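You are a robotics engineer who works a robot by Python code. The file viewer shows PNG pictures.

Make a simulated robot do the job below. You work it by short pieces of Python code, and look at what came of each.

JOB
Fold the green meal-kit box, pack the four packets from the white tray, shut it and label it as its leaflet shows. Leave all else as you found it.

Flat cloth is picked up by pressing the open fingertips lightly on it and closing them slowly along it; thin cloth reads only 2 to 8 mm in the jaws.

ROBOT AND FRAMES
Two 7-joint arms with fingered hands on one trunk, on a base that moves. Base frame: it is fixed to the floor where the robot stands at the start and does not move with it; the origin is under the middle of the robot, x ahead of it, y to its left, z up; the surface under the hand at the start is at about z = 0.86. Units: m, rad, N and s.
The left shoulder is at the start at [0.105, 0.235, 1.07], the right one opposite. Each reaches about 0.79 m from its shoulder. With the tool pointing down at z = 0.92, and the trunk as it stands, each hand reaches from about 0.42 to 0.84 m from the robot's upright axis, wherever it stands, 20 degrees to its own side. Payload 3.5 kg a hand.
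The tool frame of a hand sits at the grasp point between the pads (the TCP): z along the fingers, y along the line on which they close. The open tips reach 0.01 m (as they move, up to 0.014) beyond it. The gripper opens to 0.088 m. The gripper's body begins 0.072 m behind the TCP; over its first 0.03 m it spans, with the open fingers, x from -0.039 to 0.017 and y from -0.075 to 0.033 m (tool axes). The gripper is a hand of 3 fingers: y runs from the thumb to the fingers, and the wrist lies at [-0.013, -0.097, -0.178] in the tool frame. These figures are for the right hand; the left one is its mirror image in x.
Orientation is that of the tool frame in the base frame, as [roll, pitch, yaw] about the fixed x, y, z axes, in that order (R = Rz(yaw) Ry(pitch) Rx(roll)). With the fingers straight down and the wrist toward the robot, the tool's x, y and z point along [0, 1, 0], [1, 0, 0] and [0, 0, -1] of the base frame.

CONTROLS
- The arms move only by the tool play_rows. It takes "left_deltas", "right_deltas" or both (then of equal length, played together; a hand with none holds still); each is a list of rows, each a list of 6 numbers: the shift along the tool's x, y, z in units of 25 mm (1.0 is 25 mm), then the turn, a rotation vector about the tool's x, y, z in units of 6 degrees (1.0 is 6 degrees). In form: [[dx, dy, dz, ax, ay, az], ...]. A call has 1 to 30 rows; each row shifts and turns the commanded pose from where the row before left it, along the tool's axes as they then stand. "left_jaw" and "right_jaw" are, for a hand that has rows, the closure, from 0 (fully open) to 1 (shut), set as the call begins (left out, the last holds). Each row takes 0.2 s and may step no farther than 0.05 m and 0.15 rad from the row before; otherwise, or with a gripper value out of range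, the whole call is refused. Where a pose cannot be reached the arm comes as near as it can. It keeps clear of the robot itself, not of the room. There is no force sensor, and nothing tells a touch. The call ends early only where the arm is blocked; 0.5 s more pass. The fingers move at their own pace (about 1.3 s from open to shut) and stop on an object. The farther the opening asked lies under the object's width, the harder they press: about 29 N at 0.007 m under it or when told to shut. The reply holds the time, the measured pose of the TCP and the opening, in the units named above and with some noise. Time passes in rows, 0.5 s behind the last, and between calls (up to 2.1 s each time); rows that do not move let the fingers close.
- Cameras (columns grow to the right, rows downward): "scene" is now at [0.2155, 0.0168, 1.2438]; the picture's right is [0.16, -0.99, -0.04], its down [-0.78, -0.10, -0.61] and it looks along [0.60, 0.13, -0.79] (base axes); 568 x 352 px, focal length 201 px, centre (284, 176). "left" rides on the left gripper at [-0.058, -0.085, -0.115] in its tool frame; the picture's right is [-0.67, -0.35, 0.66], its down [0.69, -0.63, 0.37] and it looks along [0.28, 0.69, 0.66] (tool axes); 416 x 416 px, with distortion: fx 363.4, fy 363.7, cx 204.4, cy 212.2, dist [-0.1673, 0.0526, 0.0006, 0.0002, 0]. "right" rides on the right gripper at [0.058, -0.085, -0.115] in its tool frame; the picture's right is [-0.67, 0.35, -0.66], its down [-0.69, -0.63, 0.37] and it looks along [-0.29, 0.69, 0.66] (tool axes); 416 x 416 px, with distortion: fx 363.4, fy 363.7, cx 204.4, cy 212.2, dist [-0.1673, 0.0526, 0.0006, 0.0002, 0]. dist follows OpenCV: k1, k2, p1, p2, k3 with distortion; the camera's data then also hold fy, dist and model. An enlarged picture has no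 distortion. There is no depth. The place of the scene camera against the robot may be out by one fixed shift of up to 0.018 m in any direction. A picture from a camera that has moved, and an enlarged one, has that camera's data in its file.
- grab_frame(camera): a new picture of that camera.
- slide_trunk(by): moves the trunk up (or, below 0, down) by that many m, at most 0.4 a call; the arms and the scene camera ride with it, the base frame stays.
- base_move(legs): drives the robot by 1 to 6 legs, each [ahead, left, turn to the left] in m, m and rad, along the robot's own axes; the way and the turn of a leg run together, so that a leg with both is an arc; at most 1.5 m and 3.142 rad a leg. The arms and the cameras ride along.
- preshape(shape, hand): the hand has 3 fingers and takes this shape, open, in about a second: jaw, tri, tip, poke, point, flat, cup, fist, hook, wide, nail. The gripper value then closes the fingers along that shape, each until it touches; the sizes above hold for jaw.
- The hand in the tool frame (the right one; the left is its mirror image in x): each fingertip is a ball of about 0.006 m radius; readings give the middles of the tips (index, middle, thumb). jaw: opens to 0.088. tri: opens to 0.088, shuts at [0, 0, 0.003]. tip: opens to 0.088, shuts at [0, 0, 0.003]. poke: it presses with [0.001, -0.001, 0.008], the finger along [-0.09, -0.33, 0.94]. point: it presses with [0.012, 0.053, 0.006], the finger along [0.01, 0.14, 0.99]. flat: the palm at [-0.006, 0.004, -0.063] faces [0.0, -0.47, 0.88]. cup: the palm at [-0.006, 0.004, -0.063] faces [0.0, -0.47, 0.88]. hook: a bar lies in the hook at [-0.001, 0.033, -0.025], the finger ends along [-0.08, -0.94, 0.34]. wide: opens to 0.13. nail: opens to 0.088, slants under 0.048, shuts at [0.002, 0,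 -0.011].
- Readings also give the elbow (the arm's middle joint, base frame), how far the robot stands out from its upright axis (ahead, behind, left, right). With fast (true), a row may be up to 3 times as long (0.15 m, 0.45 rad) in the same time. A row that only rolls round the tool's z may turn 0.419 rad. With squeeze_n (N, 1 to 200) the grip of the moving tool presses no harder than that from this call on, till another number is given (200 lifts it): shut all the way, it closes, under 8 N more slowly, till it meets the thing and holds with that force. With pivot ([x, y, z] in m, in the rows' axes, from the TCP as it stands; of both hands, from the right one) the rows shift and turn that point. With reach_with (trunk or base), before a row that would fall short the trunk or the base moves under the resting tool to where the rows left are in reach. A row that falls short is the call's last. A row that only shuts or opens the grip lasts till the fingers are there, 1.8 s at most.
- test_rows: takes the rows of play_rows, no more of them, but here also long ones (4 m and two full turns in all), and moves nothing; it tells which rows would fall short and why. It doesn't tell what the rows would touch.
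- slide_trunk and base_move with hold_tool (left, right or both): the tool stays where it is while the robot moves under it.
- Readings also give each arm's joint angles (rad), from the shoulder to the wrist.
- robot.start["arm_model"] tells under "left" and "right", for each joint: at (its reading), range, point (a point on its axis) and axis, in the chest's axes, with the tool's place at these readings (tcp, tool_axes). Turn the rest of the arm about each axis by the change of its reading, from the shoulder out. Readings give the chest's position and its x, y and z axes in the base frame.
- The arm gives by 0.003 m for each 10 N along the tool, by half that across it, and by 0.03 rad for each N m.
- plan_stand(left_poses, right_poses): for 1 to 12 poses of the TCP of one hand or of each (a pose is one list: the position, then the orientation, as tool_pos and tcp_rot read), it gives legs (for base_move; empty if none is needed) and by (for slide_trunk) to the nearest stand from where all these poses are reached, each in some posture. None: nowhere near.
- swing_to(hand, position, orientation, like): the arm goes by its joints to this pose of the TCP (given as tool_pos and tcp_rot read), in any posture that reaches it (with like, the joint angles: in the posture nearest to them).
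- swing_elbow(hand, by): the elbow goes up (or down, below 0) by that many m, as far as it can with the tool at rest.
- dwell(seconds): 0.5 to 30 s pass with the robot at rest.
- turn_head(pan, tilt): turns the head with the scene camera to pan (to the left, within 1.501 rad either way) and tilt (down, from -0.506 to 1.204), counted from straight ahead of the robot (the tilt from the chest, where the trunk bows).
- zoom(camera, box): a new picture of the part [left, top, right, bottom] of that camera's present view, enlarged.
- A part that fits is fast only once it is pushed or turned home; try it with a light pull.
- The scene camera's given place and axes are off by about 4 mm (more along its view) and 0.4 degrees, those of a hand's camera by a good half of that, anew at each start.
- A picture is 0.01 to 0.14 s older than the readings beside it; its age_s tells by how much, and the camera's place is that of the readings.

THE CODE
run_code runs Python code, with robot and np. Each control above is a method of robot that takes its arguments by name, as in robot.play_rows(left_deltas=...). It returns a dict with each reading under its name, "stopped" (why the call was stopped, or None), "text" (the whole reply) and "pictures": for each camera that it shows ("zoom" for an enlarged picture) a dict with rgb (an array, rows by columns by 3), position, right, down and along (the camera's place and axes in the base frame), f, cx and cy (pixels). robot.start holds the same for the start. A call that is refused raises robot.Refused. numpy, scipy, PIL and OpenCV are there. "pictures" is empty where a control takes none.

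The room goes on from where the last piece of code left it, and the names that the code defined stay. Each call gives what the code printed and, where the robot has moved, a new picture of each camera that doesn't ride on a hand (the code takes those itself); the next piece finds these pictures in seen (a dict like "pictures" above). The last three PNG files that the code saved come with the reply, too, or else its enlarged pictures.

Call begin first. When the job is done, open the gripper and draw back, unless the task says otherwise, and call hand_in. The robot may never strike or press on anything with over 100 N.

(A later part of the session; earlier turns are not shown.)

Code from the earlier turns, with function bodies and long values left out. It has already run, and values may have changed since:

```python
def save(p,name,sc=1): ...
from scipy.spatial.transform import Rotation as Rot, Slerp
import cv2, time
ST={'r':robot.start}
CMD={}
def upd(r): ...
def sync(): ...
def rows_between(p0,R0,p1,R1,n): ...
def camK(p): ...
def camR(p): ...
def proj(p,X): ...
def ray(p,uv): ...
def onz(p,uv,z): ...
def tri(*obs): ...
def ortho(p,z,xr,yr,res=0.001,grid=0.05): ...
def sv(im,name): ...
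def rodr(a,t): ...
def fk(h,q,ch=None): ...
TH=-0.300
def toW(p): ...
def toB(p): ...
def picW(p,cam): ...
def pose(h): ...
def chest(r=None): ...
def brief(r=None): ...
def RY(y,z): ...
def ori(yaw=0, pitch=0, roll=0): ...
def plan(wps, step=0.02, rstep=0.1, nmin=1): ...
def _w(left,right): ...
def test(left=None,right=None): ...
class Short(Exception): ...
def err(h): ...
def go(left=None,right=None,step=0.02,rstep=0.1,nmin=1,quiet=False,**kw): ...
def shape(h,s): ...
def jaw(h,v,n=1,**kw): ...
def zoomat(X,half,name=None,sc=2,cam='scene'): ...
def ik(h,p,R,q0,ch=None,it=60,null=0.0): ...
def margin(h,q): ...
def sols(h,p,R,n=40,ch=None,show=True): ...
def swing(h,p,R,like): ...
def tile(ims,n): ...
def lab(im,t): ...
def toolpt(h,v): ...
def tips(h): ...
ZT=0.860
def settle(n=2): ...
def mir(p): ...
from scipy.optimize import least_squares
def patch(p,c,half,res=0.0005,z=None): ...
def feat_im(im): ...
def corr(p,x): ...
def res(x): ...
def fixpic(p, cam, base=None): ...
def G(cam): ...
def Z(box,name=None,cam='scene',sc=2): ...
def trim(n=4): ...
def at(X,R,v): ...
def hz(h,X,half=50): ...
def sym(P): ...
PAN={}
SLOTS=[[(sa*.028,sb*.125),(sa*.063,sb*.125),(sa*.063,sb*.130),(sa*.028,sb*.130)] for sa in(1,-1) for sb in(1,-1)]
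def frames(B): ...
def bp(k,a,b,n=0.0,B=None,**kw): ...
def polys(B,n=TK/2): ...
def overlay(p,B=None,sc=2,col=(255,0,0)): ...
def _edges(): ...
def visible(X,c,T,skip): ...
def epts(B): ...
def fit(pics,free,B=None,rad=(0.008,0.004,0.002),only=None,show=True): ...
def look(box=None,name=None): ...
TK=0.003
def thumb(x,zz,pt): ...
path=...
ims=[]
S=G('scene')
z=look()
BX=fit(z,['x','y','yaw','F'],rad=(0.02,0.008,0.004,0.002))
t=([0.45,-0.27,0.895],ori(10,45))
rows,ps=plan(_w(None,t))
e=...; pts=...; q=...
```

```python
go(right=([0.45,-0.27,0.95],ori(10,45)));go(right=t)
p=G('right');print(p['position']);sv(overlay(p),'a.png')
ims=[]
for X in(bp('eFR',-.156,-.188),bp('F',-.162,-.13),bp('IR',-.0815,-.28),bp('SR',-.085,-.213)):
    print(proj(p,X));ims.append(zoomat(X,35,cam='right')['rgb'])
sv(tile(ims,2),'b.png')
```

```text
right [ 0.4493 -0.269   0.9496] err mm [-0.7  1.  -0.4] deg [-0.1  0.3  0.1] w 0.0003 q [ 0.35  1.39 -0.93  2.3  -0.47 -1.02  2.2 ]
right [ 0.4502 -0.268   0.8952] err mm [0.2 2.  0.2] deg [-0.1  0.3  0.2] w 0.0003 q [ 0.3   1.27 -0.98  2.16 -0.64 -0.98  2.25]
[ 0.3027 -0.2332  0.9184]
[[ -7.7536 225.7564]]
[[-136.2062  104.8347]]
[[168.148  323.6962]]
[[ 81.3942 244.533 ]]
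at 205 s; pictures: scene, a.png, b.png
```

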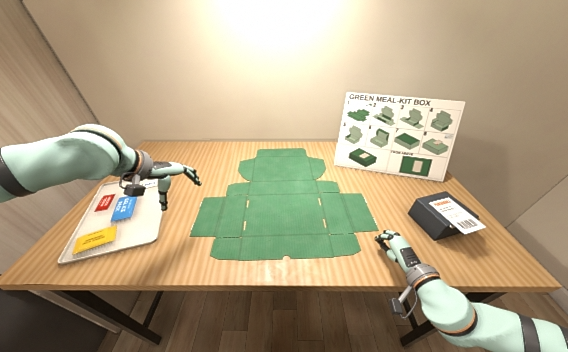

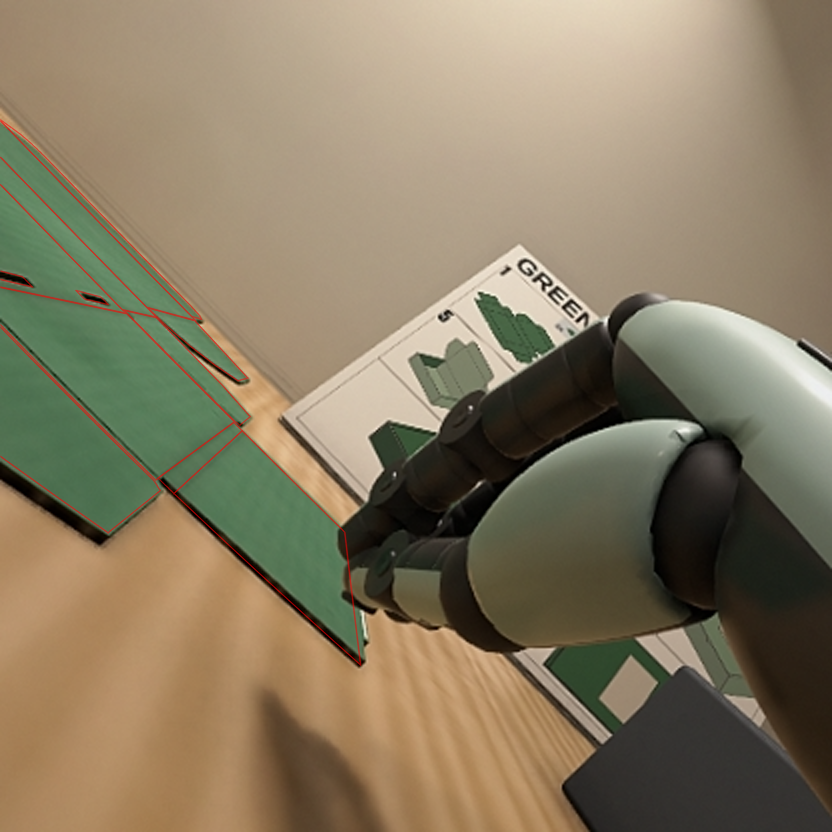

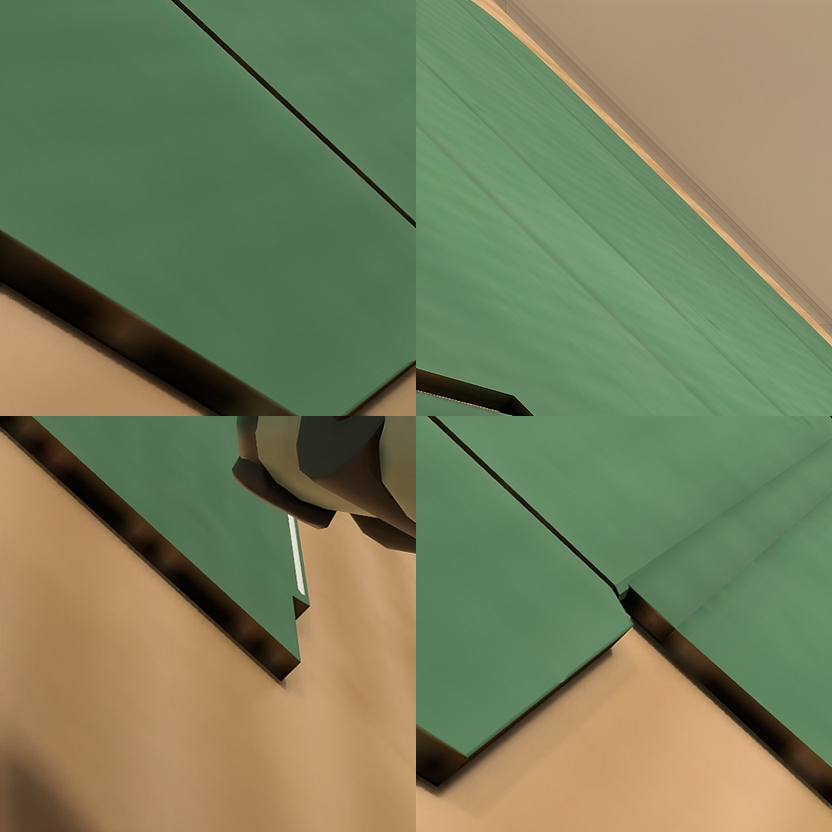

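```python
go(right=([0.45,-0.27,0.97],ori(10,30)))
go(right=([0.58,-0.25,0.98],ori(10,0)),left=([0.58,0.25,0.98],ori(-10,0)))
shape('left','poke');shape('right','poke');settle(3)
PKL=np.array([-0.0018,0.0003,0.003]);PKR=np.array([0.0018,0.0006,0.003]);PKV={'left':PKL,'right':PKR}
z=look();BX=fit(z,['x','y','yaw'],B=dict(BX,F=0))
a=bp('IL',.083,.25);b=bp('IR',.083,-.25);print(a,b)
def both(xl,xr,z,yl,yr,**k): return go(left=at([xl,yl,z],ori(-10,-8),PKL),right=at([xr,yr,z],ori(10,-8),PKR),**k)
both(a[0]+0.016,b[0]+0.016,0.885,a[1],b[1]);both(a[0]+0.016,b[0]+0.016,0.8655,a[1],b[1],step=0.006)
print(tips('left')[0],tips('right')[0])
both(0.63,0.63,0.8655,a[1],b[1],step=0.005)
BX['x']=0.541;BX['yaw']=0
z=look();BX=fit(z,['x','y','yaw'],rad=(0.02,0.008,0.004,0.002));sv(overlay(z),'b.png')
```

```text
right [ 0.4507 -0.2706  0.9691] err mm [ 0.7 -0.6 -0.9] deg [ 0.2  0.3 -0.1] w 0.0003 q [ 0.59  1.53 -0.98  2.39  0.13 -0.97  1.93]
left [0.5785 0.2529 0.9813] err mm [-1.5  2.9  1.3] deg [-0.1 -0.1  0.2] w 0.0825 q [ 1.21  1.19 -1.13  1.7   1.4  -1.13  1.06]
right [ 0.5793 -0.2491  0.9805] err mm [-0.7  0.9  0.5] deg [-0.1  0.2  0.2] w 0.0003 q [ 1.3   1.18 -1.24  1.7   1.4  -1.09  1.09]
left poke [[-0.0008, 0.0065, 0.004], [0.0076, -0.002, -0.0348], [-0.0088, 0.0015, -0.033]] 0.0
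right poke [[0.0018, 0.0043, 0.0028], [-0.0087, -0.003, -0.0346], [0.0092, 0.0023, -0.0321]] 0.0003
fit {'x': 0.5788, 'y': -0.0055, 'yaw': 2.0} n 261 med 0.89
[0.6531 0.2472 0.8615] [ 0.6703 -0.2525  0.8615]
left [0.6684 0.2499 0.8877] err mm [-1.1  0.9 -0.3] deg [-0.1 -0.1 -0.1] w 0.0 q [ 1.25  0.73 -1.14  0.89  1.56 -1.06  0.55]
right [ 0.6852 -0.2556  0.8873] err mm [-1.2 -1.3 -0.8] deg [0.  0.2 0.1] w 0.0003 q [ 1.31  0.64 -1.19  0.68  1.66 -1.03  0.42]
left [0.6686 0.2511 0.8696] err mm [-1.   2.1  1.1] deg [-0.  -0.2 -0.2] w 0.0 q [ 1.23  0.7  -1.14  0.84  1.54 -1.02  0.51]
right [ 0.6867 -0.2524  0.87  ] err mm [0.2 1.8 1.4] deg [0.1 0.1 0.1] w 0.0003 q [ 1.29  0.6  -1.18  0.62  1.65 -0.99  0.36]
[0.6646 0.2485 0.8691] [ 0.688  -0.2497  0.8667]
left [0.6285 0.2481 0.8706] err mm [-2.  -0.9  2.1] deg [-0.  -0.2 -0.1] w 0.0 q [ 1.18  0.86 -1.21  1.17  1.46 -1.02  0.74]
right [ 0.6297 -0.2543  0.8697] err mm [-0.5  0.   1.1] deg [0.1 0.2 0.1] w 0.0003 q [ 1.23  0.87 -1.29  1.16  1.5  -0.98  0.74]
fit {'x': 0.5478, 'y': -0.0028, 'yaw': -0.5} n 259 med 0.8
at 221 s; pictures: scene, b.png
```

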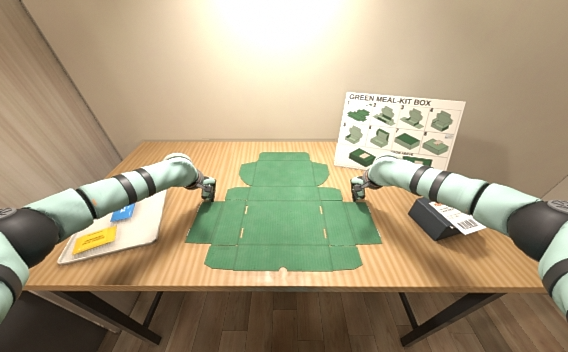

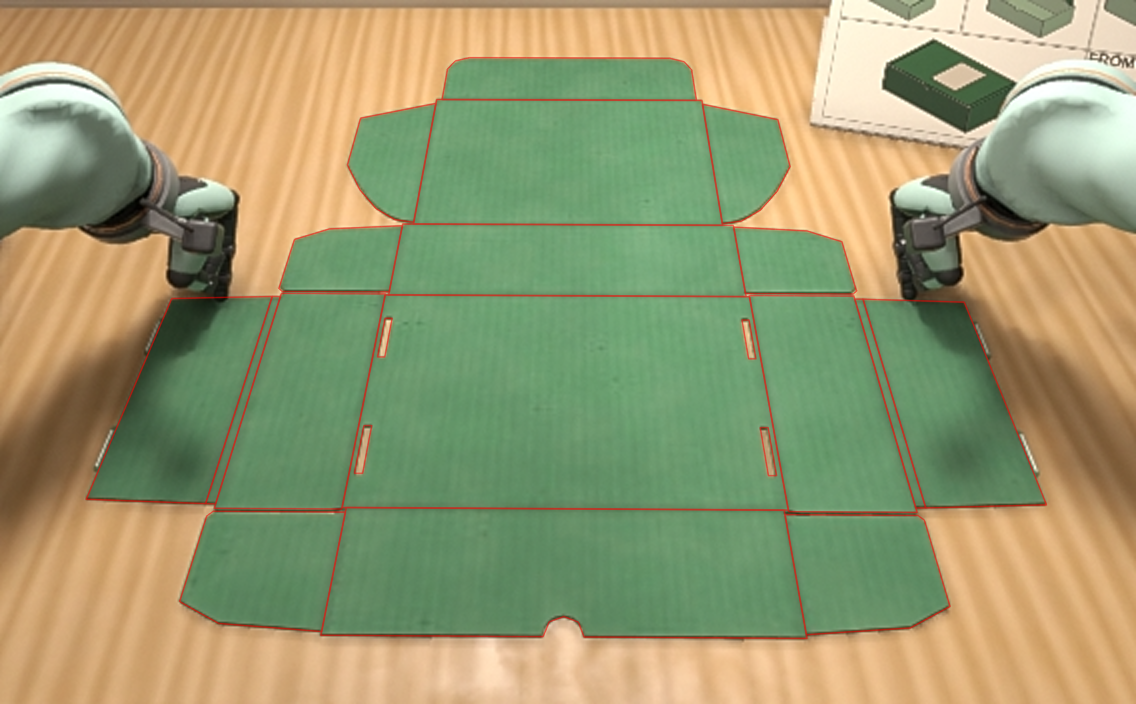

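```python
print(tips('left')[0],tips('right')[0],ST['r']['left_fingertips'][0],ST['r']['right_fingertips'][0])
ims=[zoomat(tips(h)[0],40,cam=h)['rgb'] for h in('left','right')];sv(tile(ims,2),'a.png')
both(0.538,0.540,0.8655,a[1],b[1],step=0.006)
both(0.545,0.547,0.8665,a[1],b[1]);both(0.545,0.547,0.95,a[1],b[1])
BX['x']=0.456;BX['yaw']=0
z=look();BX=fit(z,['x','y','yaw','F'],rad=(0.02,0.008,0.004,0.002));sv(overlay(z),'b.png')
```

```text
[0.6282 0.2459 0.8683] [ 0.6287 -0.2529  0.8666] [-0.0022, 0.0005, 0.0023] [0.0015, -0.0003, 0.0032]
left [0.5371 0.2484 0.8723] err mm [-1.4 -0.5  3.8] deg [ 0.1 -0.3 -0.1] w 0.0 q [ 1.07  1.1  -1.22  1.68  1.28 -1.07  1.09]
right [ 0.5401 -0.252   0.8689] err mm [-0.   2.3  0.3] deg [0.1 0.1 0.1] w 0.0003 q [ 1.13  1.1  -1.31  1.66  1.29 -1.02  1.11]
left [0.5423 0.2496 0.8712] err mm [-3.2  0.6  1.7] deg [ 0.1 -0.1 -0.1] w 0.0 q [ 1.08  1.09 -1.22  1.65  1.3  -1.07  1.07]
right [ 0.5449 -0.2517  0.8696] err mm [-2.2  2.6  0. ] deg [0.1 0.2 0.1] w 0.0003 q [ 1.14  1.09 -1.3   1.63  1.31 -1.02  1.08]
left [0.5428 0.2496 0.9535] err mm [-2.7  0.7  0.5] deg [-0.  -0.1 -0.2] w 0.0 q [ 1.22  1.19 -1.2   1.74  1.5  -1.2   1.09]
right [ 0.5467 -0.2542  0.9524] err mm [-0.4  0.1 -0.7] deg [0.1 0.2 0.1] w 0.0003 q [ 1.26  1.19 -1.26  1.73  1.5  -1.17  1.09]
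fit {'x': 0.4554, 'y': -0.0017, 'yaw': -0.6, 'F': 3.4} n 246 med 0.74
at 227 s; pictures: scene, a.png, b.png
```

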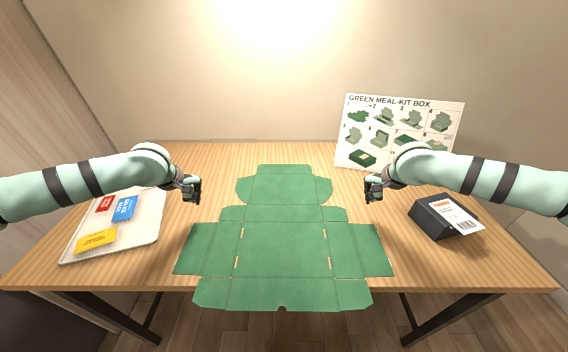

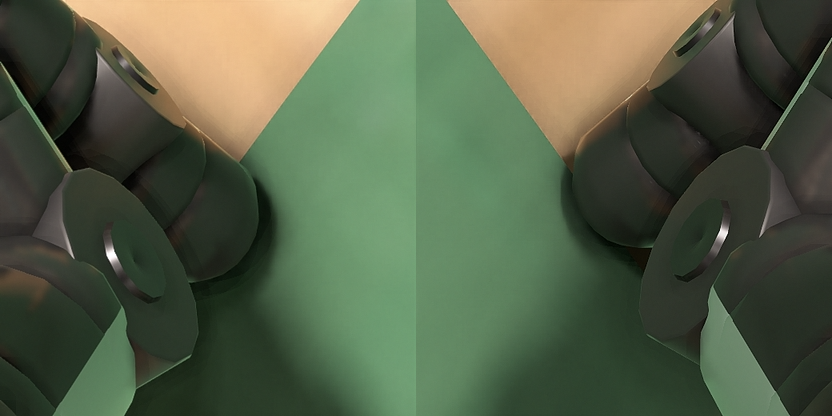

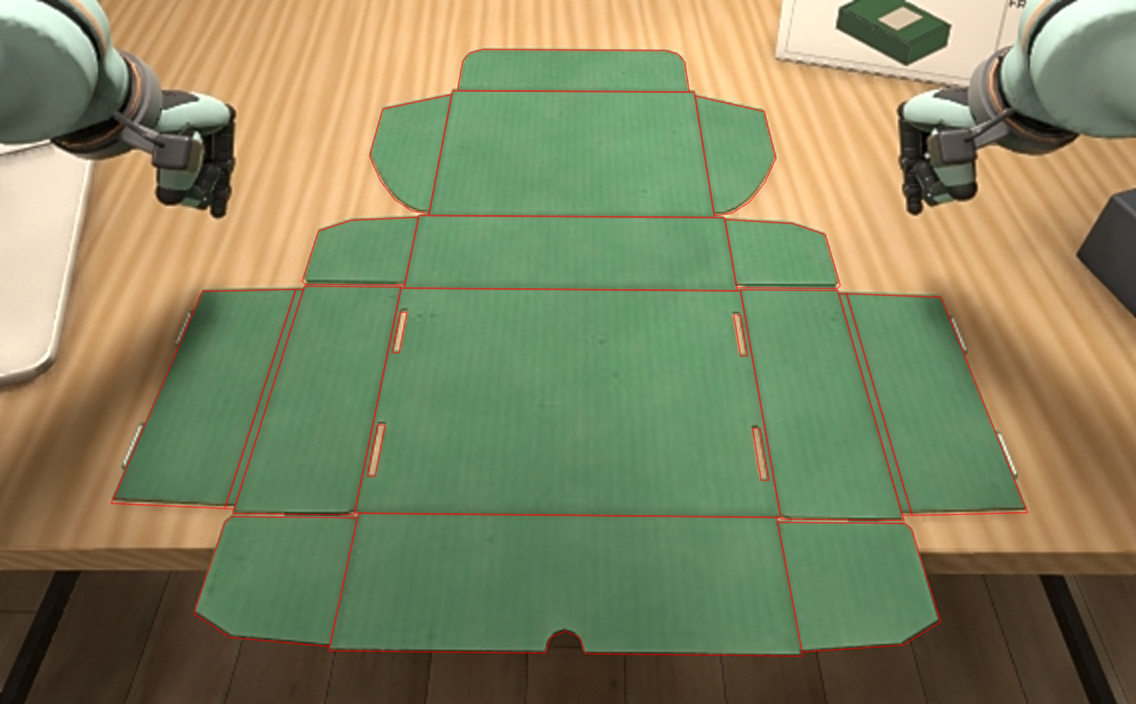

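```python
def base(ahead,left=0,turn=0,**k):
    r=upd(robot.base_move(legs=[[ahead,left,turn]],**k));xy=r['robot x, y, heading'];print('base at',toW([xy[0],xy[1],0])[:2],round(xy[2]-TH,3),r['stopped'])
    E=[]
    for i in range(3):
        upd(robot.dwell(seconds=0.5));E.append([pose(h) for h in('left','right')])
    for j,h in enumerate(('left','right')): CMD[h]=(np.mean([e[j][0] for e in E],0),Rot.concatenate([e[j][1] for e in E]).mean())
both(0.545,0.547,1.0,a[1],b[1])
base(-0.10)
shape('left','jaw');shape('right','nail');jaw('right',0.47,squeeze_n=30);settle(3);print(ST['r']['right_fingertips'])
TB=np.array([0,-0.0285,-0.011])
z=look();BX=fit(z,['x','y','yaw','F']);BX['F']=0
RB=0.0063
def Fpush(phi,pt,yw=15,r=0.062,b=-0.075): return at(bp('F',-.086-r,b,-(TK/2+RB),F=phi),ori(yw,pt),TB)
pre=at(bp('F',-.185,-.075,-0.012),ori(15,30),TB)
path=[at(bp('F',-.185,-.075,0.06),ori(15,30),TB),pre,at(bp('F',-.148,-.075,-0.012),ori(15,30),TB)]+[Fpush(f,30-f/8) for f in range(0,131,15)]
hold=(bp('base',0.03,0.055)+[0,0,0.03],ori(-65))
print(test(right=path),test(left=hold))
```

```text
left [0.5424 0.2494 1.0035] err mm [-3.   0.5  0.5] deg [-0.  -0.1 -0.2] w 0.0 q [ 1.3   1.24 -1.17  1.77  1.62 -1.3   1.09]
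right [ 0.547  -0.252   1.0027] err mm [-0.1  2.3 -0.4] deg [0.1 0.2 0.1] w 0.0003 q [ 1.35  1.23 -1.23  1.75  1.63 -1.26  1.09]
base at [-0.1001  0.0008] 0.0 None
left jaw [[-0.0043, 0.0466, 0.0035], [0.0097, 0.0433, 0.0043], [0.0006, -0.0475, 0.0018]] 0.0828
right nail [[0.0004, 0.047, 0.0025], [-0.0084, -0.0033, -0.0401], [0.0002, -0.0471, 0.002]] 0.0789
right jaw 0.47 [[0.0008, 0.0286, -0.0106], [-0.0084, -0.0033, -0.0401], [0.0007, -0.0289, -0.011]] 0.0485
[[0.0007, 0.0308, -0.0109], [-0.0084, -0.0033, -0.0401], [0.0011, -0.0297, -0.0113]]
fit {'x': 0.4556, 'y': -0.0017, 'yaw': -0.6, 'F': 1.9} n 238 med 0.68
every row is in reach
right fingertips at the last pose, as now bent (base frame): [[0.541, 0.0, 0.935], [0.501, -0.006, 0.954], [0.483, 0.004, 0.919]] every row is in reach
left fingertips at the last pose, as now bent (base frame): [[0.614, 0.052, 0.889], [0.629, 0.051, 0.889], [0.606, 0.148, 0.891]]
at 236 s; pictures: scene, 342_zoom.png
```

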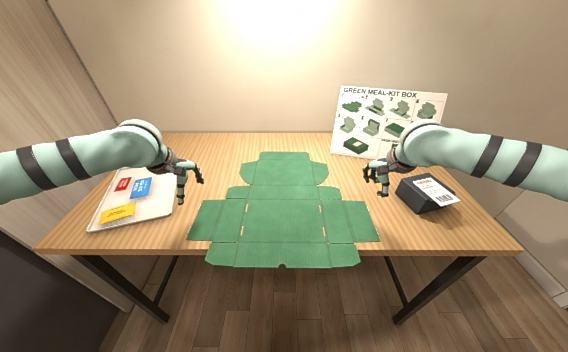

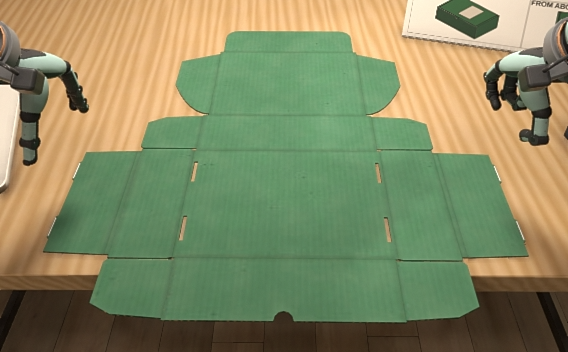

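```python
hp=bp('base',0.03,0.055)
go(left=hold,right=path[0]);go(left=([hp[0],hp[1],0.866],None),step=0.006)
go(right=path[1:3],step=0.01)
go(right=[Fpush(f,30-f/8) for f in range(0,61,10)],step=0.008)
z=look();BX=fit(z,['x','y','yaw','F'],B=dict(BX,F=60));sv(overlay(z),'a.png');print(ST['r']['right_fingertips'])
go(right=[Fpush(f,30-f/8) for f in range(50,-1,-10)],step=0.008)
z=look();save(z,'b.png',2)
def scan(z,k,vals,only,free=()):
    best=[]
    for v in vals:
        try:
            B=fit(z,[k],B=dict(BX,**{k:v}),rad=(0.005,0.003),only=only,show=False);best.append(round(B[k],1))
        except Exception as e: best.append(None)
    return best
print(scan(z,'F',range(0,61,6),['F','eFL','eFR']))
```

```text
left [0.4866 0.055  0.8931] err mm [0.4 1.9 1.6] deg [0.3 0.2 0.2] w 0.0819 q [ 1.2   0.59 -1.06  1.16  1.81 -1.06 -0.2 ]
right [ 0.2994 -0.0655  0.9257] err mm [ 0.6  1.2 -0.5] deg [-0.3  0.1 -0.1] w 0.0451 q [ 0.86  0.8  -1.37  2.38  0.26 -1.79  2.05]
left [0.4872 0.0542 0.8715] err mm [1.1 1.2 5.5] deg [-0.5 -0.5  0.3] w 0.0814 q [ 1.16  0.56 -1.05  1.12  1.78 -1.01 -0.27]
right [ 0.3369 -0.07    0.8555] err mm [ 1.  -2.8  1.3] deg [ 0.1 -0.3  0. ] w 0.0484 q [ 0.88  0.78 -1.5   2.1   0.04 -1.51  2.13]
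right [ 0.3582 -0.0674  0.9118] err mm [-2.3 -0.  -0.2] deg [ 0.3 -0.3 -0. ] w 0.0471 q [ 1.02  0.83 -1.37  2.17  0.43 -1.53  1.99]
fit {'x': 0.4563, 'y': -0.0044, 'yaw': 0.4, 'F': 53.1} n 145 med 0.59
[[0.0007, 0.0308, -0.0109], [-0.0084, -0.0033, -0.0401], [0.0003, -0.0296, -0.0113]]
right [ 0.3396 -0.0743  0.8589] err mm [ 1.6 -1.6  0.5] deg [-0.2 -0.1 -0.1] w 0.0471 q [ 0.88  0.79 -1.49  2.11  0.05 -1.5   2.12]
[np.float64(5.1), np.float64(3.5), np.float64(13.9), np.float64(20.5), np.float64(20.6), np.float64(25.8), np.float64(25.9), np.float64(29.5), np.float64(37.9), np.float64(39.1), np.float64(63.0)]
at 254 s; pictures: scene, a.png, b.png
```

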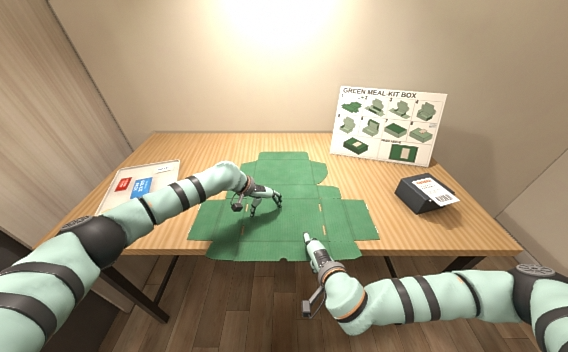

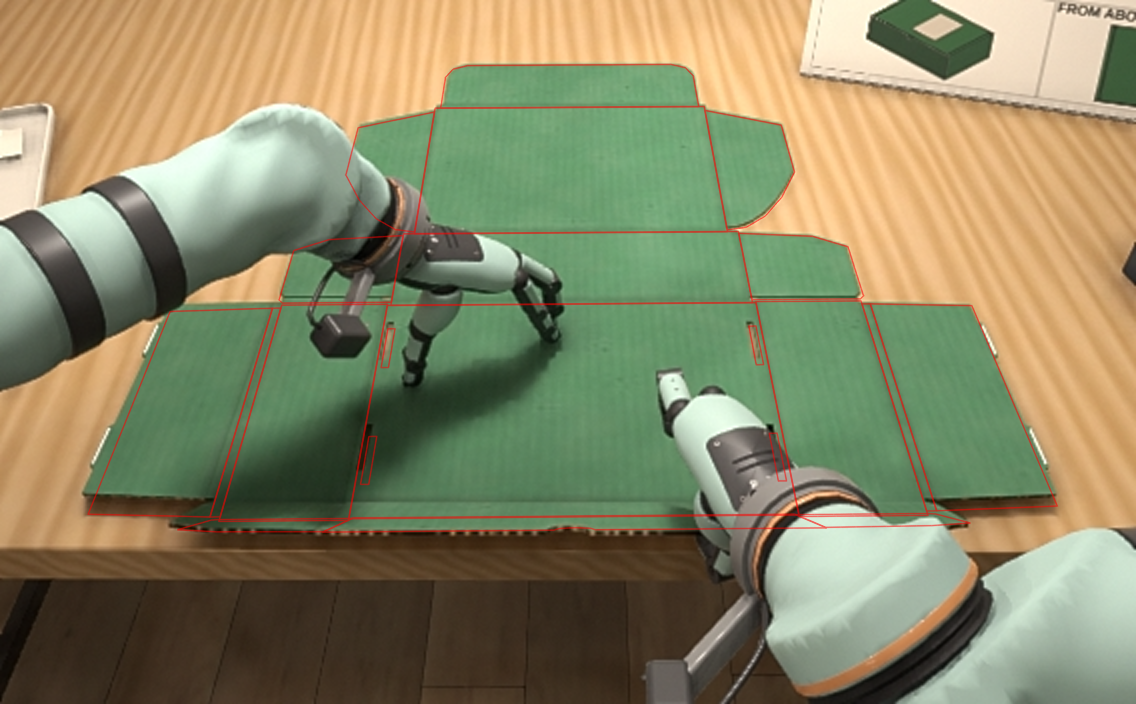

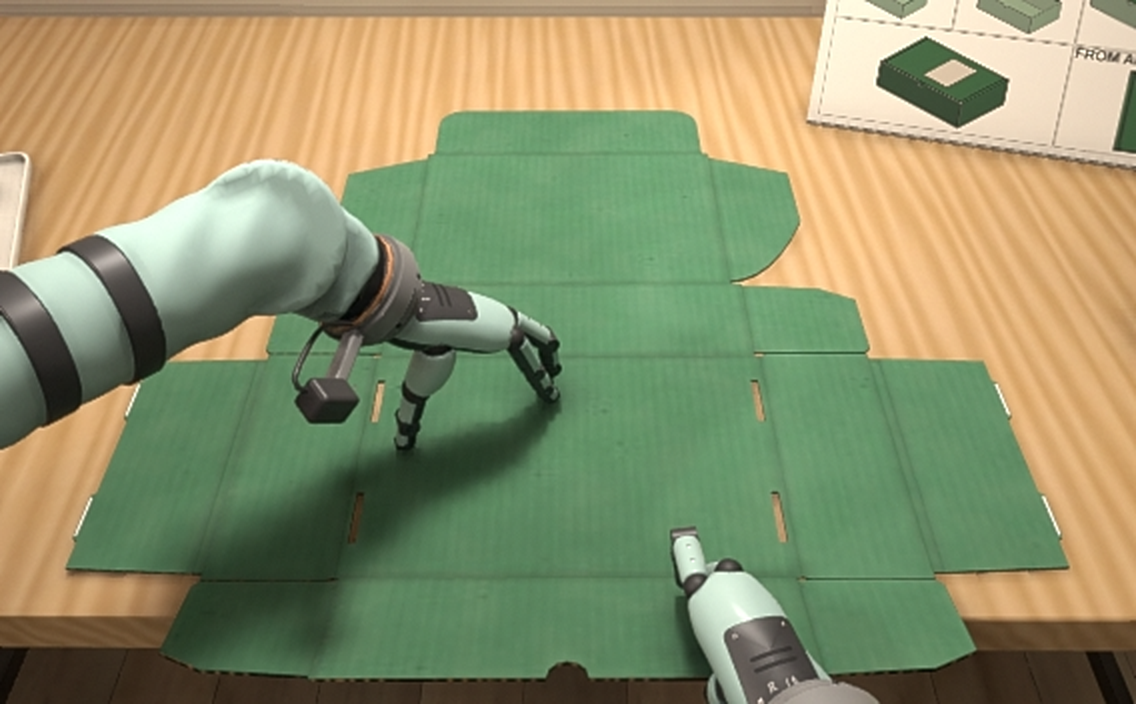

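```python
BX=fit(z,['x','y','yaw','F'],B=dict(BX,F=25))
go(left=([hp[0],hp[1],0.864],None))
go(right=[Fpush(f,30-f/8) for f in range(10,121,10)],step=0.008)
z=look();BX=fit(z,['x','y','yaw','F'],B=dict(BX,F=118));sv(overlay(z),'a.png');print(ST['r']['right_fingertips'])
go(right=[Fpush(f,30-f/8) for f in range(110,59,-10)],step=0.008)
z=look();p=G('right');BX=fit([z,p],['x','y','yaw','F'],B=dict(BX,F=85));sv(overlay(z),'b.png');sv(overlay(p),'c.png')
```

```text
fit {'x': 0.4576, 'y': -0.0024, 'yaw': 0.2, 'F': 19.0} n 203 med 0.39
left [0.4862 0.0545 0.871 ] err mm [0.  1.5 7. ] deg [-1.1 -0.9 -0.3] w 0.0811 q [ 1.15  0.56 -1.05  1.12  1.78 -1.   -0.29]
right [ 0.4236 -0.0703  0.9173] err mm [-1.8 -0.5  1.5] deg [ 0.1 -0.3  0. ] w 0.048 q [ 1.19  0.82 -1.36  1.93  0.68 -1.29  1.79]
fit {'x': 0.4623, 'y': -0.004, 'yaw': 1.5, 'F': 109.9} n 197 med 0.76
[[0.0007, 0.0308, -0.0109], [-0.0084, -0.0033, -0.0401], [0.0009, -0.0296, -0.012]]
right [ 0.3708 -0.0748  0.9107] err mm [ 0.8 -0.6 -1.3] deg [ 0.2 -0.1 -0.1] w 0.0473 q [ 1.04  0.85 -1.37  2.15  0.44 -1.48  1.97]
fit {'x': 0.4609, 'y': -0.0046, 'yaw': 1.7, 'F': 83.8} n 265 med 0.73
at 266 s; pictures: scene, a.png, b.png, c.png
```

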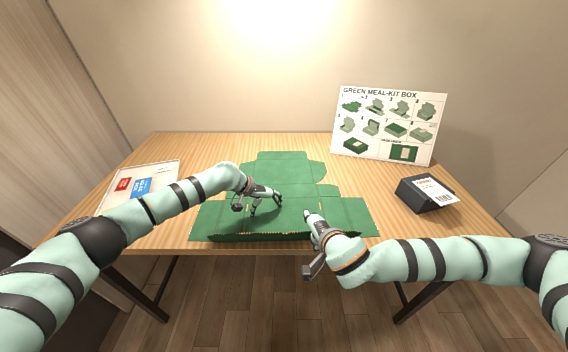

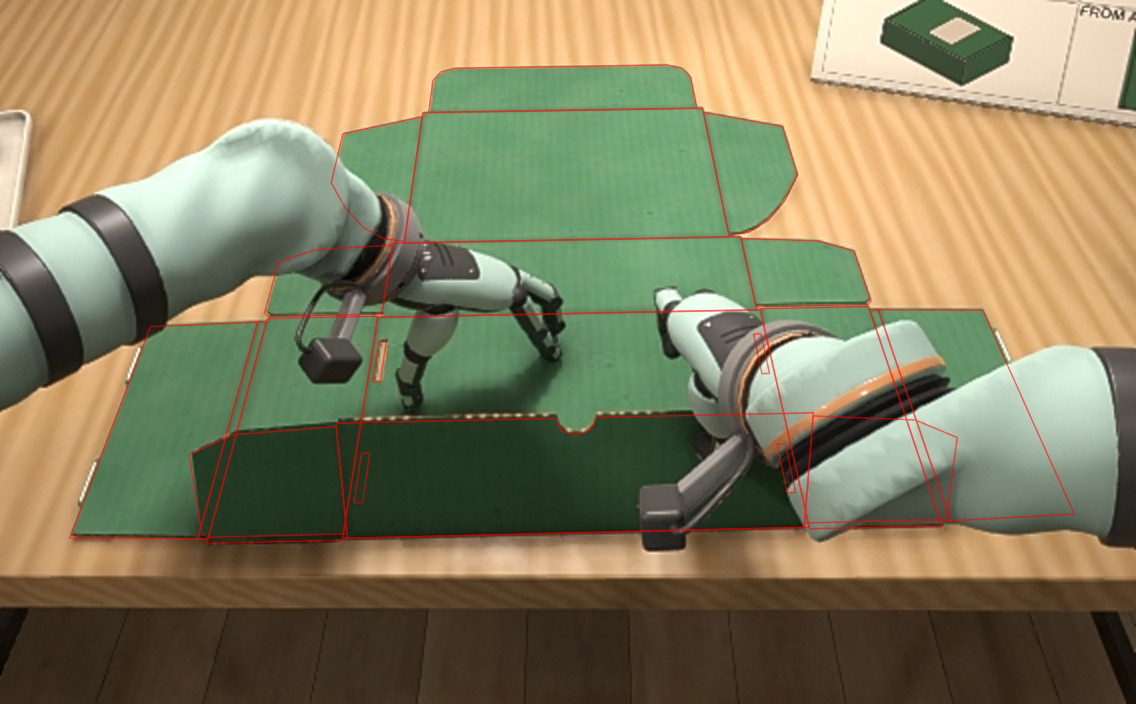

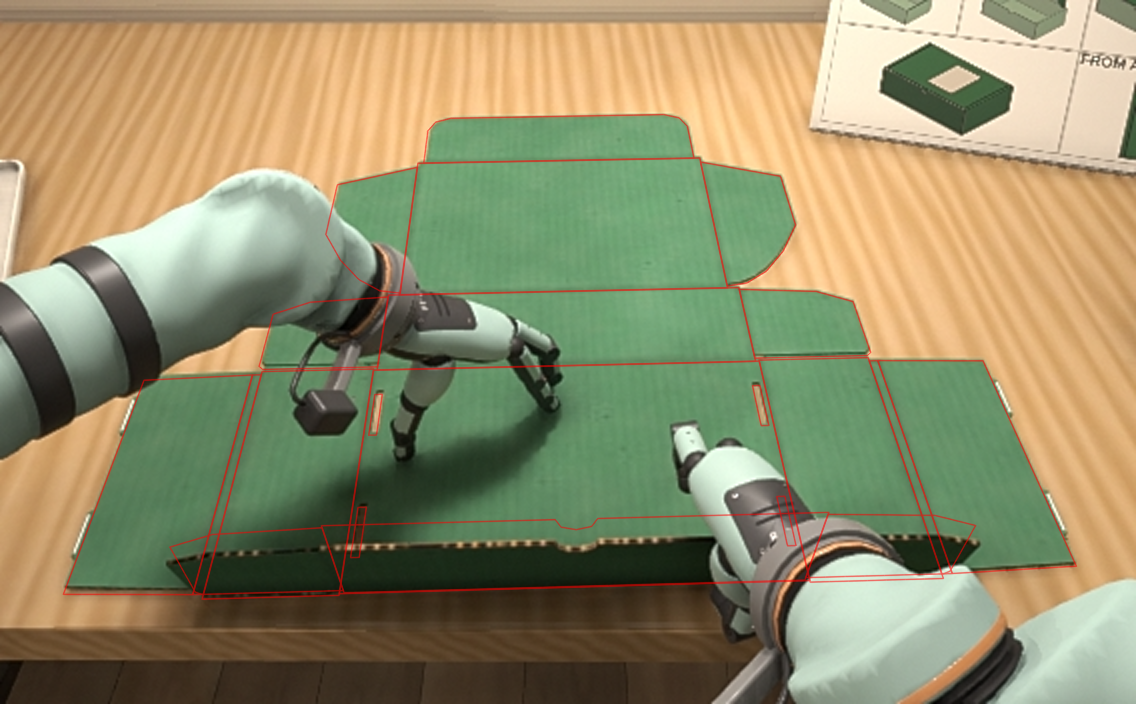

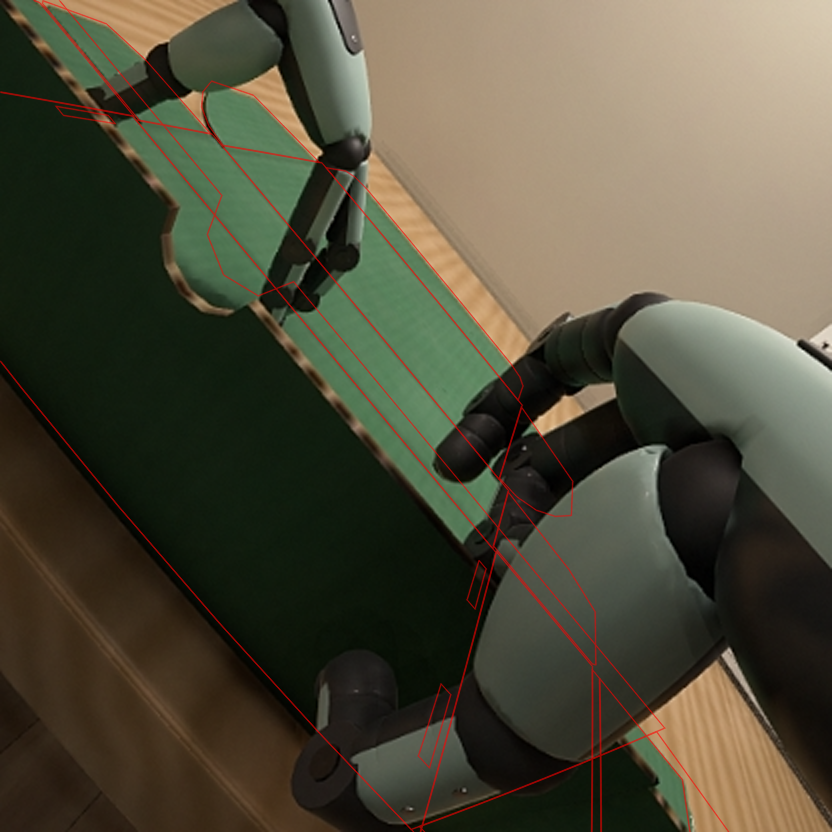

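```python
def _edges():
    E=[]
    for k,(par,hp,ax,P) in PAN.items():
        if k=='base': continue
        H=[(hp,ax)]+[(v[1],v[2]) for v in PAN.values() if v[0]==k];P=np.array(P);c=P.mean(0)
        for i in range(len(P)):
            a,b=P[i],P[(i+1)%len(P)];L=np.linalg.norm(b-a)
            if L<0.01: continue
            if any(all(abs((q-h)[0]*x[1]-(q-h)[1]*x[0])<1e-4 for q in(a,b)) for h,x in H): continue
            d=(b-a)/L;n=np.array([d[1],-d[0]])
            if n@(a-c)<0: n=-n
            m=max(1,int(L/0.006))
            for t in (np.arange(m)+0.5)/m: E.append((k,a+(b-a)*t,d,n))
    for s in SLOTS:
        P=np.array(s);c=P.mean(0)
        for i in range(4):
            a,b=P[i],P[(i+1)%4];L=np.linalg.norm(b-a);d=(b-a)/L;n=np.array([d[1],-d[0]])
            if n@(a-c)>0: n=-n
            m=max(1,int(L/0.006))
            for t in (np.arange(m)+0.5)/m: E.append(('base',a+(b-a)*t,d,n))
    return E
EDG=_edges();EK=np.array([e[0] for e in EDG]);EP=np.array([[*e[1],0] for e in EDG]);ED=np.array([[*e[2],0] for e in EDG]);EN=np.array([[*e[3],0] for e in EDG])
def epts(B,c):
    T=frames(B);X=np.zeros_like(EP);D=X.copy();N=X.copy()
    for k in PAN:
        m=EK==k;R,o_=T[k];s=np.sign(R[:,2]@(c-o_));X[m]=(EP[m]+[0,0,s*TK/2])@R.T+o_;D[m]=ED[m]@R.T;N[m]=EN[m]@R.T
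    return X,D,N,T
def gim(p):
    if 'gi' not in p:
        im=cv2.GaussianBlur(p['rgb'].astype(np.float32),(0,0),0.6);p['gi']=np.clip((im[...,1]-im[...,0])/(im.sum(2)+25),-0.02,0.12)
    return p['gi']
def samp(fi,q): return cv2.remap(fi,(q[...,0]-0.5).astype(np.float32),(q[...,1]-0.5).astype(np.float32),cv2.INTER_LINEAR,borderMode=cv2.BORDER_REPLICATE)
def prep(p,B,only):
    X,D,N,T=epts(B,p['position']);u=proj(p,X);H,W_=p['rgb'].shape[:2]
    ok=(u[:,0]>4)&(u[:,1]>4)&(u[:,0]<W_-4)&(u[:,1]<H-4)
    if only: ok&=np.isin(EK,only)
    i=np.where(ok)[0];i=i[visible(X[i],p['position'],T,EK[i])] if len(i) else i
    d=proj(p,X[i]+D[i]*0.002)-u[i];nn=np.c_[-d[:,1],d[:,0]];nn/=np.linalg.norm(nn,axis=1)[:,None]+1e-9
    nn*=np.sign(((proj(p,X[i]+N[i]*0.002)-u[i])*nn).sum(1))[:,None]
    return i,u[i],nn,p['f']/np.linalg.norm(X[i]-p['position'],axis=1)
def kids(k): return [k]+sum([kids(c) for c in PAN if PAN[c][0]==k],[])
def score(pics,B,only,tol=1.5):
    S=0
    for p in pics:
        i,u,nn,pp=prep(p,B,only)
        if len(i)==0: continue
        s=np.linspace(-1,1,7)[None]*np.maximum(1,tol*0.001*pp)[:,None];q=u[:,None]+s[...,None]*nn[:,None];fi=gim(p)
        g=samp(fi,q-1.2*nn[:,None])-samp(fi,q+1.2*nn[:,None]);S+=np.clip(g.max(1)-0.02,0,0.05).sum()
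    return S
def scan(pics,k,lo,hi,st=2,B=None,only=None):
    pics=pics if isinstance(pics,list) else [pics];B=B or BX;vs=np.arange(lo,hi+1e-9,st)
    sc=np.array([score(pics,dict(B,**{k:v}),only or kids(k)) for v in vs]);j=sc.argmax();print('scan',k,vs[j],'score %.2f med %.2f'%(sc[j],np.median(sc)));return dict(B,**{k:float(vs[j])})
def fit(pics,free,B=None,rad=(0.008,0.004,0.002),only=None,show=True):
    B=dict(B or BX);pics=pics if isinstance(pics,list) else [pics];sc=np.array([0.001 if k in('x','y','z') else 0.5 for k in free])
    for rd in rad:
        M=[]
        for p in pics:
            i,u,nn,pp=prep(p,B,only)
            if len(i)==0: continue
            s=np.linspace(-1,1,41)[None]*np.maximum(2,rd*pp)[:,None];q=u[:,None]+s[...,None]*nn[:,None];fi=gim(p)
            g=samp(fi,q-1.0*nn[:,None])-samp(fi,q+1.0*nn[:,None]);j=(g*(1-0.3*np.abs(np.linspace(-1,1,41)))).argmax(1);ar=np.arange(len(i));ok=(g[ar,j]>0.035)&(j>0)&(j<40)
            if ok.any(): M.append((p,i[ok],q[ar,j][ok],nn[ok],pp[ok]))
        x0=np.array([B[k] for k in free])
        def rs(x):
            B2=dict(B);B2.update(zip(free,x0+x*sc))
            return np.concatenate([((proj(p,epts(B2,p['position'])[0][i])-t)*n).sum(1)/pp*1000 for p,i,t,n,pp in M]+[x*0.05])
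        o_=least_squares(rs,np.zeros(len(free)),loss='cauchy',f_scale=0.8);B.update(zip(free,[float(v) for v in x0+o_.x*sc]))
    if show: print('fit',{k:round(B[k],4 if k in('x','y','z') else 1) for k in free},'n',len(o_.fun),'med',np.median(np.abs(o_.fun)).round(2))
    return B
XY=['x','y','yaw']
BX=scan([z,p],'F',50,100);BX=fit([z,p],XY+['F']);sv(overlay(z),'b.png')
```

```text
scan F 74.0 score 3.83 med 0.91
fit {'x': 0.4619, 'y': -0.0046, 'yaw': 1.2, 'F': 73.4} n 446 med 0.85
at 266 s; pictures: b.png
```

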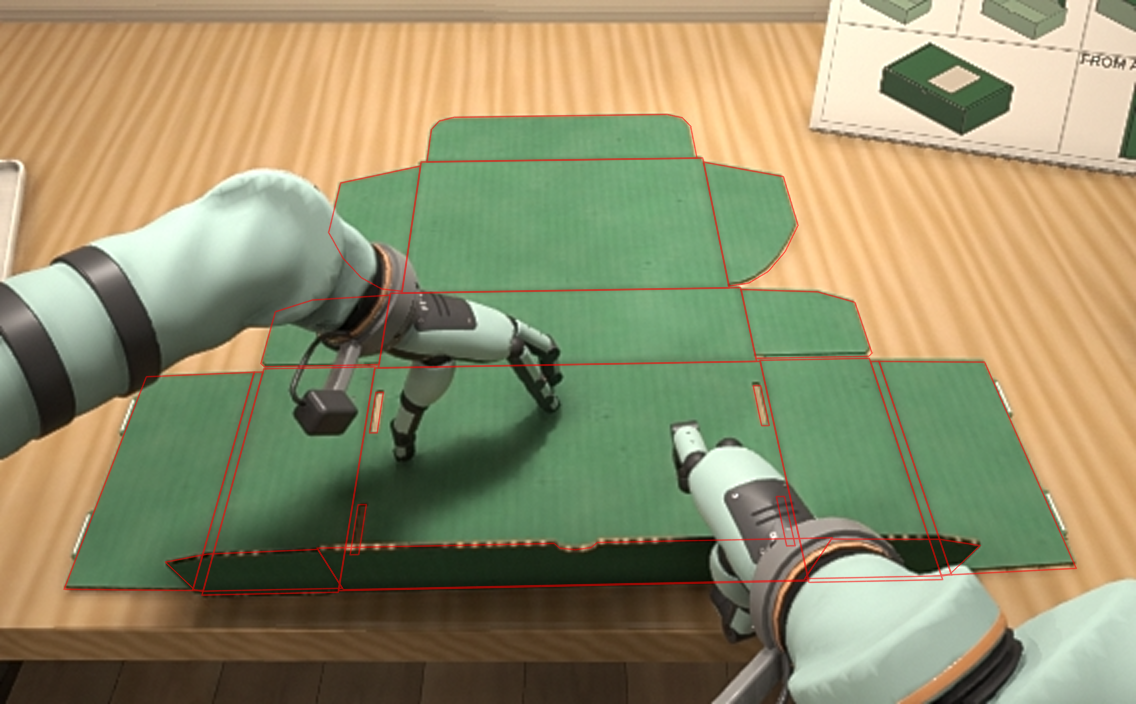

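```python
go(right=[Fpush(f,30-f/8,r=0.065,b=-0.06) for f in range(62,133,10)],step=0.008)
z=look();p=G('right');BX=scan([z,p],'F',100,140);BX=fit([z,p],XY+['F']);sv(overlay(z),'a.png')
go(right=[Fpush(f,30-f/8,r=0.065,b=-0.06) for f in range(120,69,-10)],step=0.008)
z=look();p=G('right');BX=scan([z,p],'F',70,110);BX=fit([z,p],XY+['F']);sv(overlay(z),'b.png')
upd(robot.dwell(seconds=10))
z=look();p=G('right');BX=fit([z,p],XY+['F'])
```

```text
right [ 0.4425 -0.0578  0.912 ] err mm [-1.7 -0.1  1. ] deg [-0.  -0.3  0.2] w 0.0465 q [ 1.21  0.75 -1.34  1.82  0.72 -1.25  1.72]
scan F 128.0 score 1.84 med 1.49
fit {'x': 0.4609, 'y': -0.0049, 'yaw': 1.7, 'F': 132.6} n 329 med 0.82
right [ 0.3762 -0.0627  0.9203] err mm [-0.5 -2.3  0.3] deg [-0.1 -0.1 -0.1] w 0.0473 q [ 1.07  0.81 -1.35  2.12  0.51 -1.5   1.95]
scan F 94.0 score 3.77 med 0.83
fit {'x': 0.4608, 'y': -0.0046, 'yaw': 1.7, 'F': 95.7} n 374 med 0.53
fit {'x': 0.4605, 'y': -0.0046, 'yaw': 1.6, 'F': 95.8} n 390 med 0.58
at 285 s; pictures: scene, a.png, b.png
```

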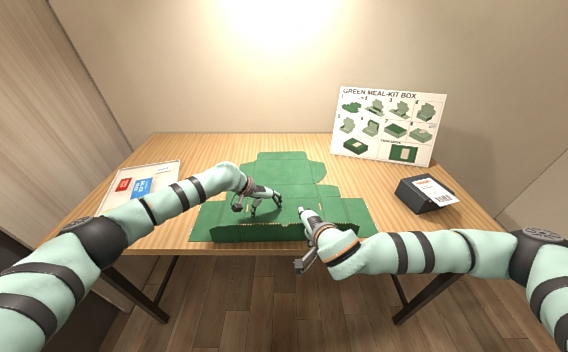

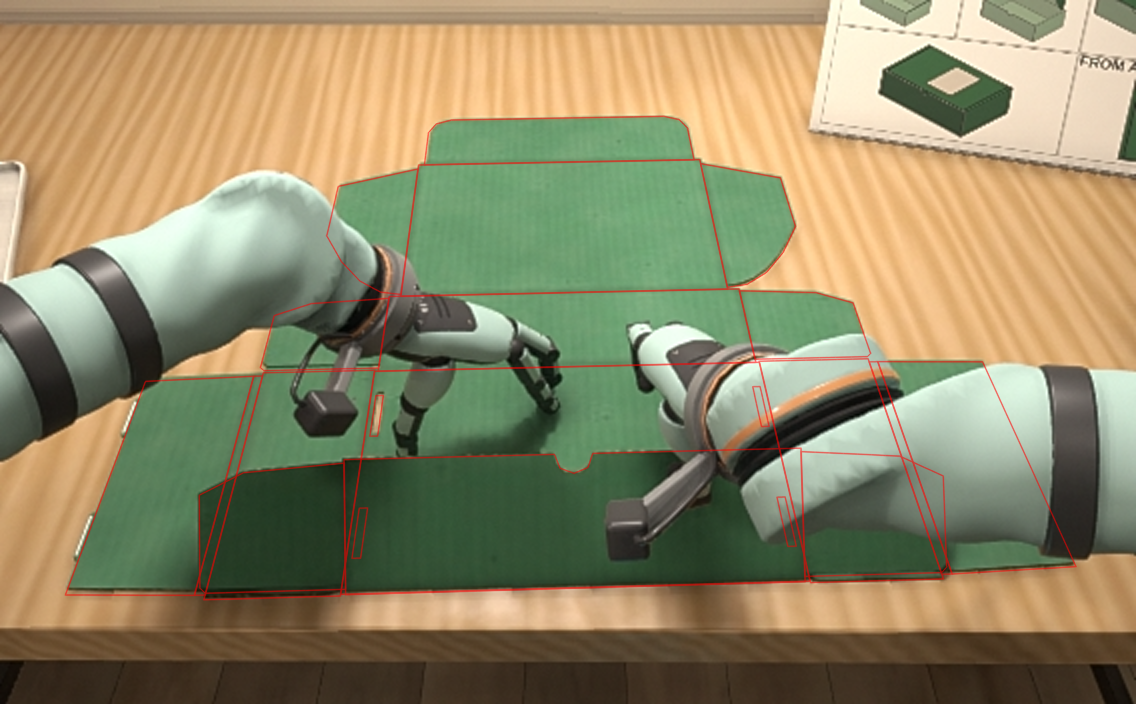

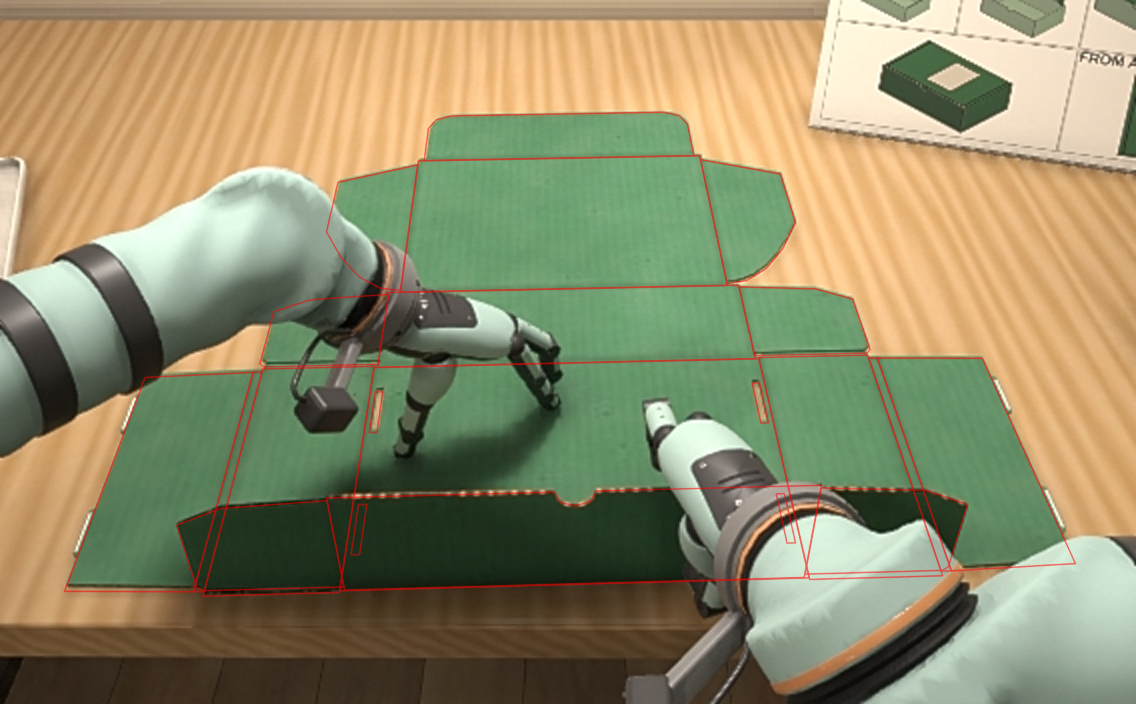

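```python
go(right=[(pose('right')[0]+[0,0,0.06],None),([0.40,-0.2,1.03],ori(5,0))],left=[([hp[0],hp[1],0.99],None),([0.42,0.2,1.05],ori(-60))])
base(0.10)
shape('right','jaw');shape('left','flat');settle(5);print(ST['r']['left_fingertips'])
go(left=([0.45,0.12,1.10],Rot.from_euler('y',30,degrees=True)*ori(-85)))
z=zoomat(toolpt('left',[0,0.0,-0.07]),70,'a.png')
go(left=([0.47,0.2,1.08],ori(-60)))
z=zoomat(toolpt('left',[0,0.0,-0.07]),70,'b.png')
```

```text
left [0.4215 0.2002 1.0519] err mm [1.5 0.2 1.9] deg [-0.2  0.   0. ] w 0.0822 q [ 1.22  1.21 -0.92  1.71  2.12 -1.26  0.01]
right [ 0.3986 -0.2008  1.0311] err mm [-1.4 -0.8  1.1] deg [-0.  -0.3 -0. ] w 0.0473 q [ 1.35  1.26 -1.17  2.1   1.44 -1.44  1.6 ]
base at [-0.0046 -0.007 ] 0.004 None
right jaw [[0.005, 0.0499, 0.0016], [-0.0092, 0.0462, 0.0038], [0.0007, -0.0485, 0.002]] 0.0809
left flat [[-0.0084, 0.078, -0.0169], [0.009, 0.0842, -0.012], [-0.0405, 0.0429, -0.0373]] 0.0001
[[-0.0106, 0.0784, -0.0175], [0.0094, 0.0894, -0.0159], [-0.0336, 0.0483, -0.0387]]
left [0.4485 0.1203 1.0998] err mm [-1.5  0.3 -0.2] deg [ 0.2 -0.1 -0. ] w 0.0001 q [ 1.41  0.92 -0.99  1.4   2.86 -1.88  0.11]
left [0.4696 0.1993 1.0782] err mm [-0.4 -0.7 -1.8] deg [-0.1 -0.  -0.1] w 0.0001 q [ 1.15  1.31 -0.8   1.92  2.13 -1.31  0.15]
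at 301 s; pictures: scene, a.png, b.png
```

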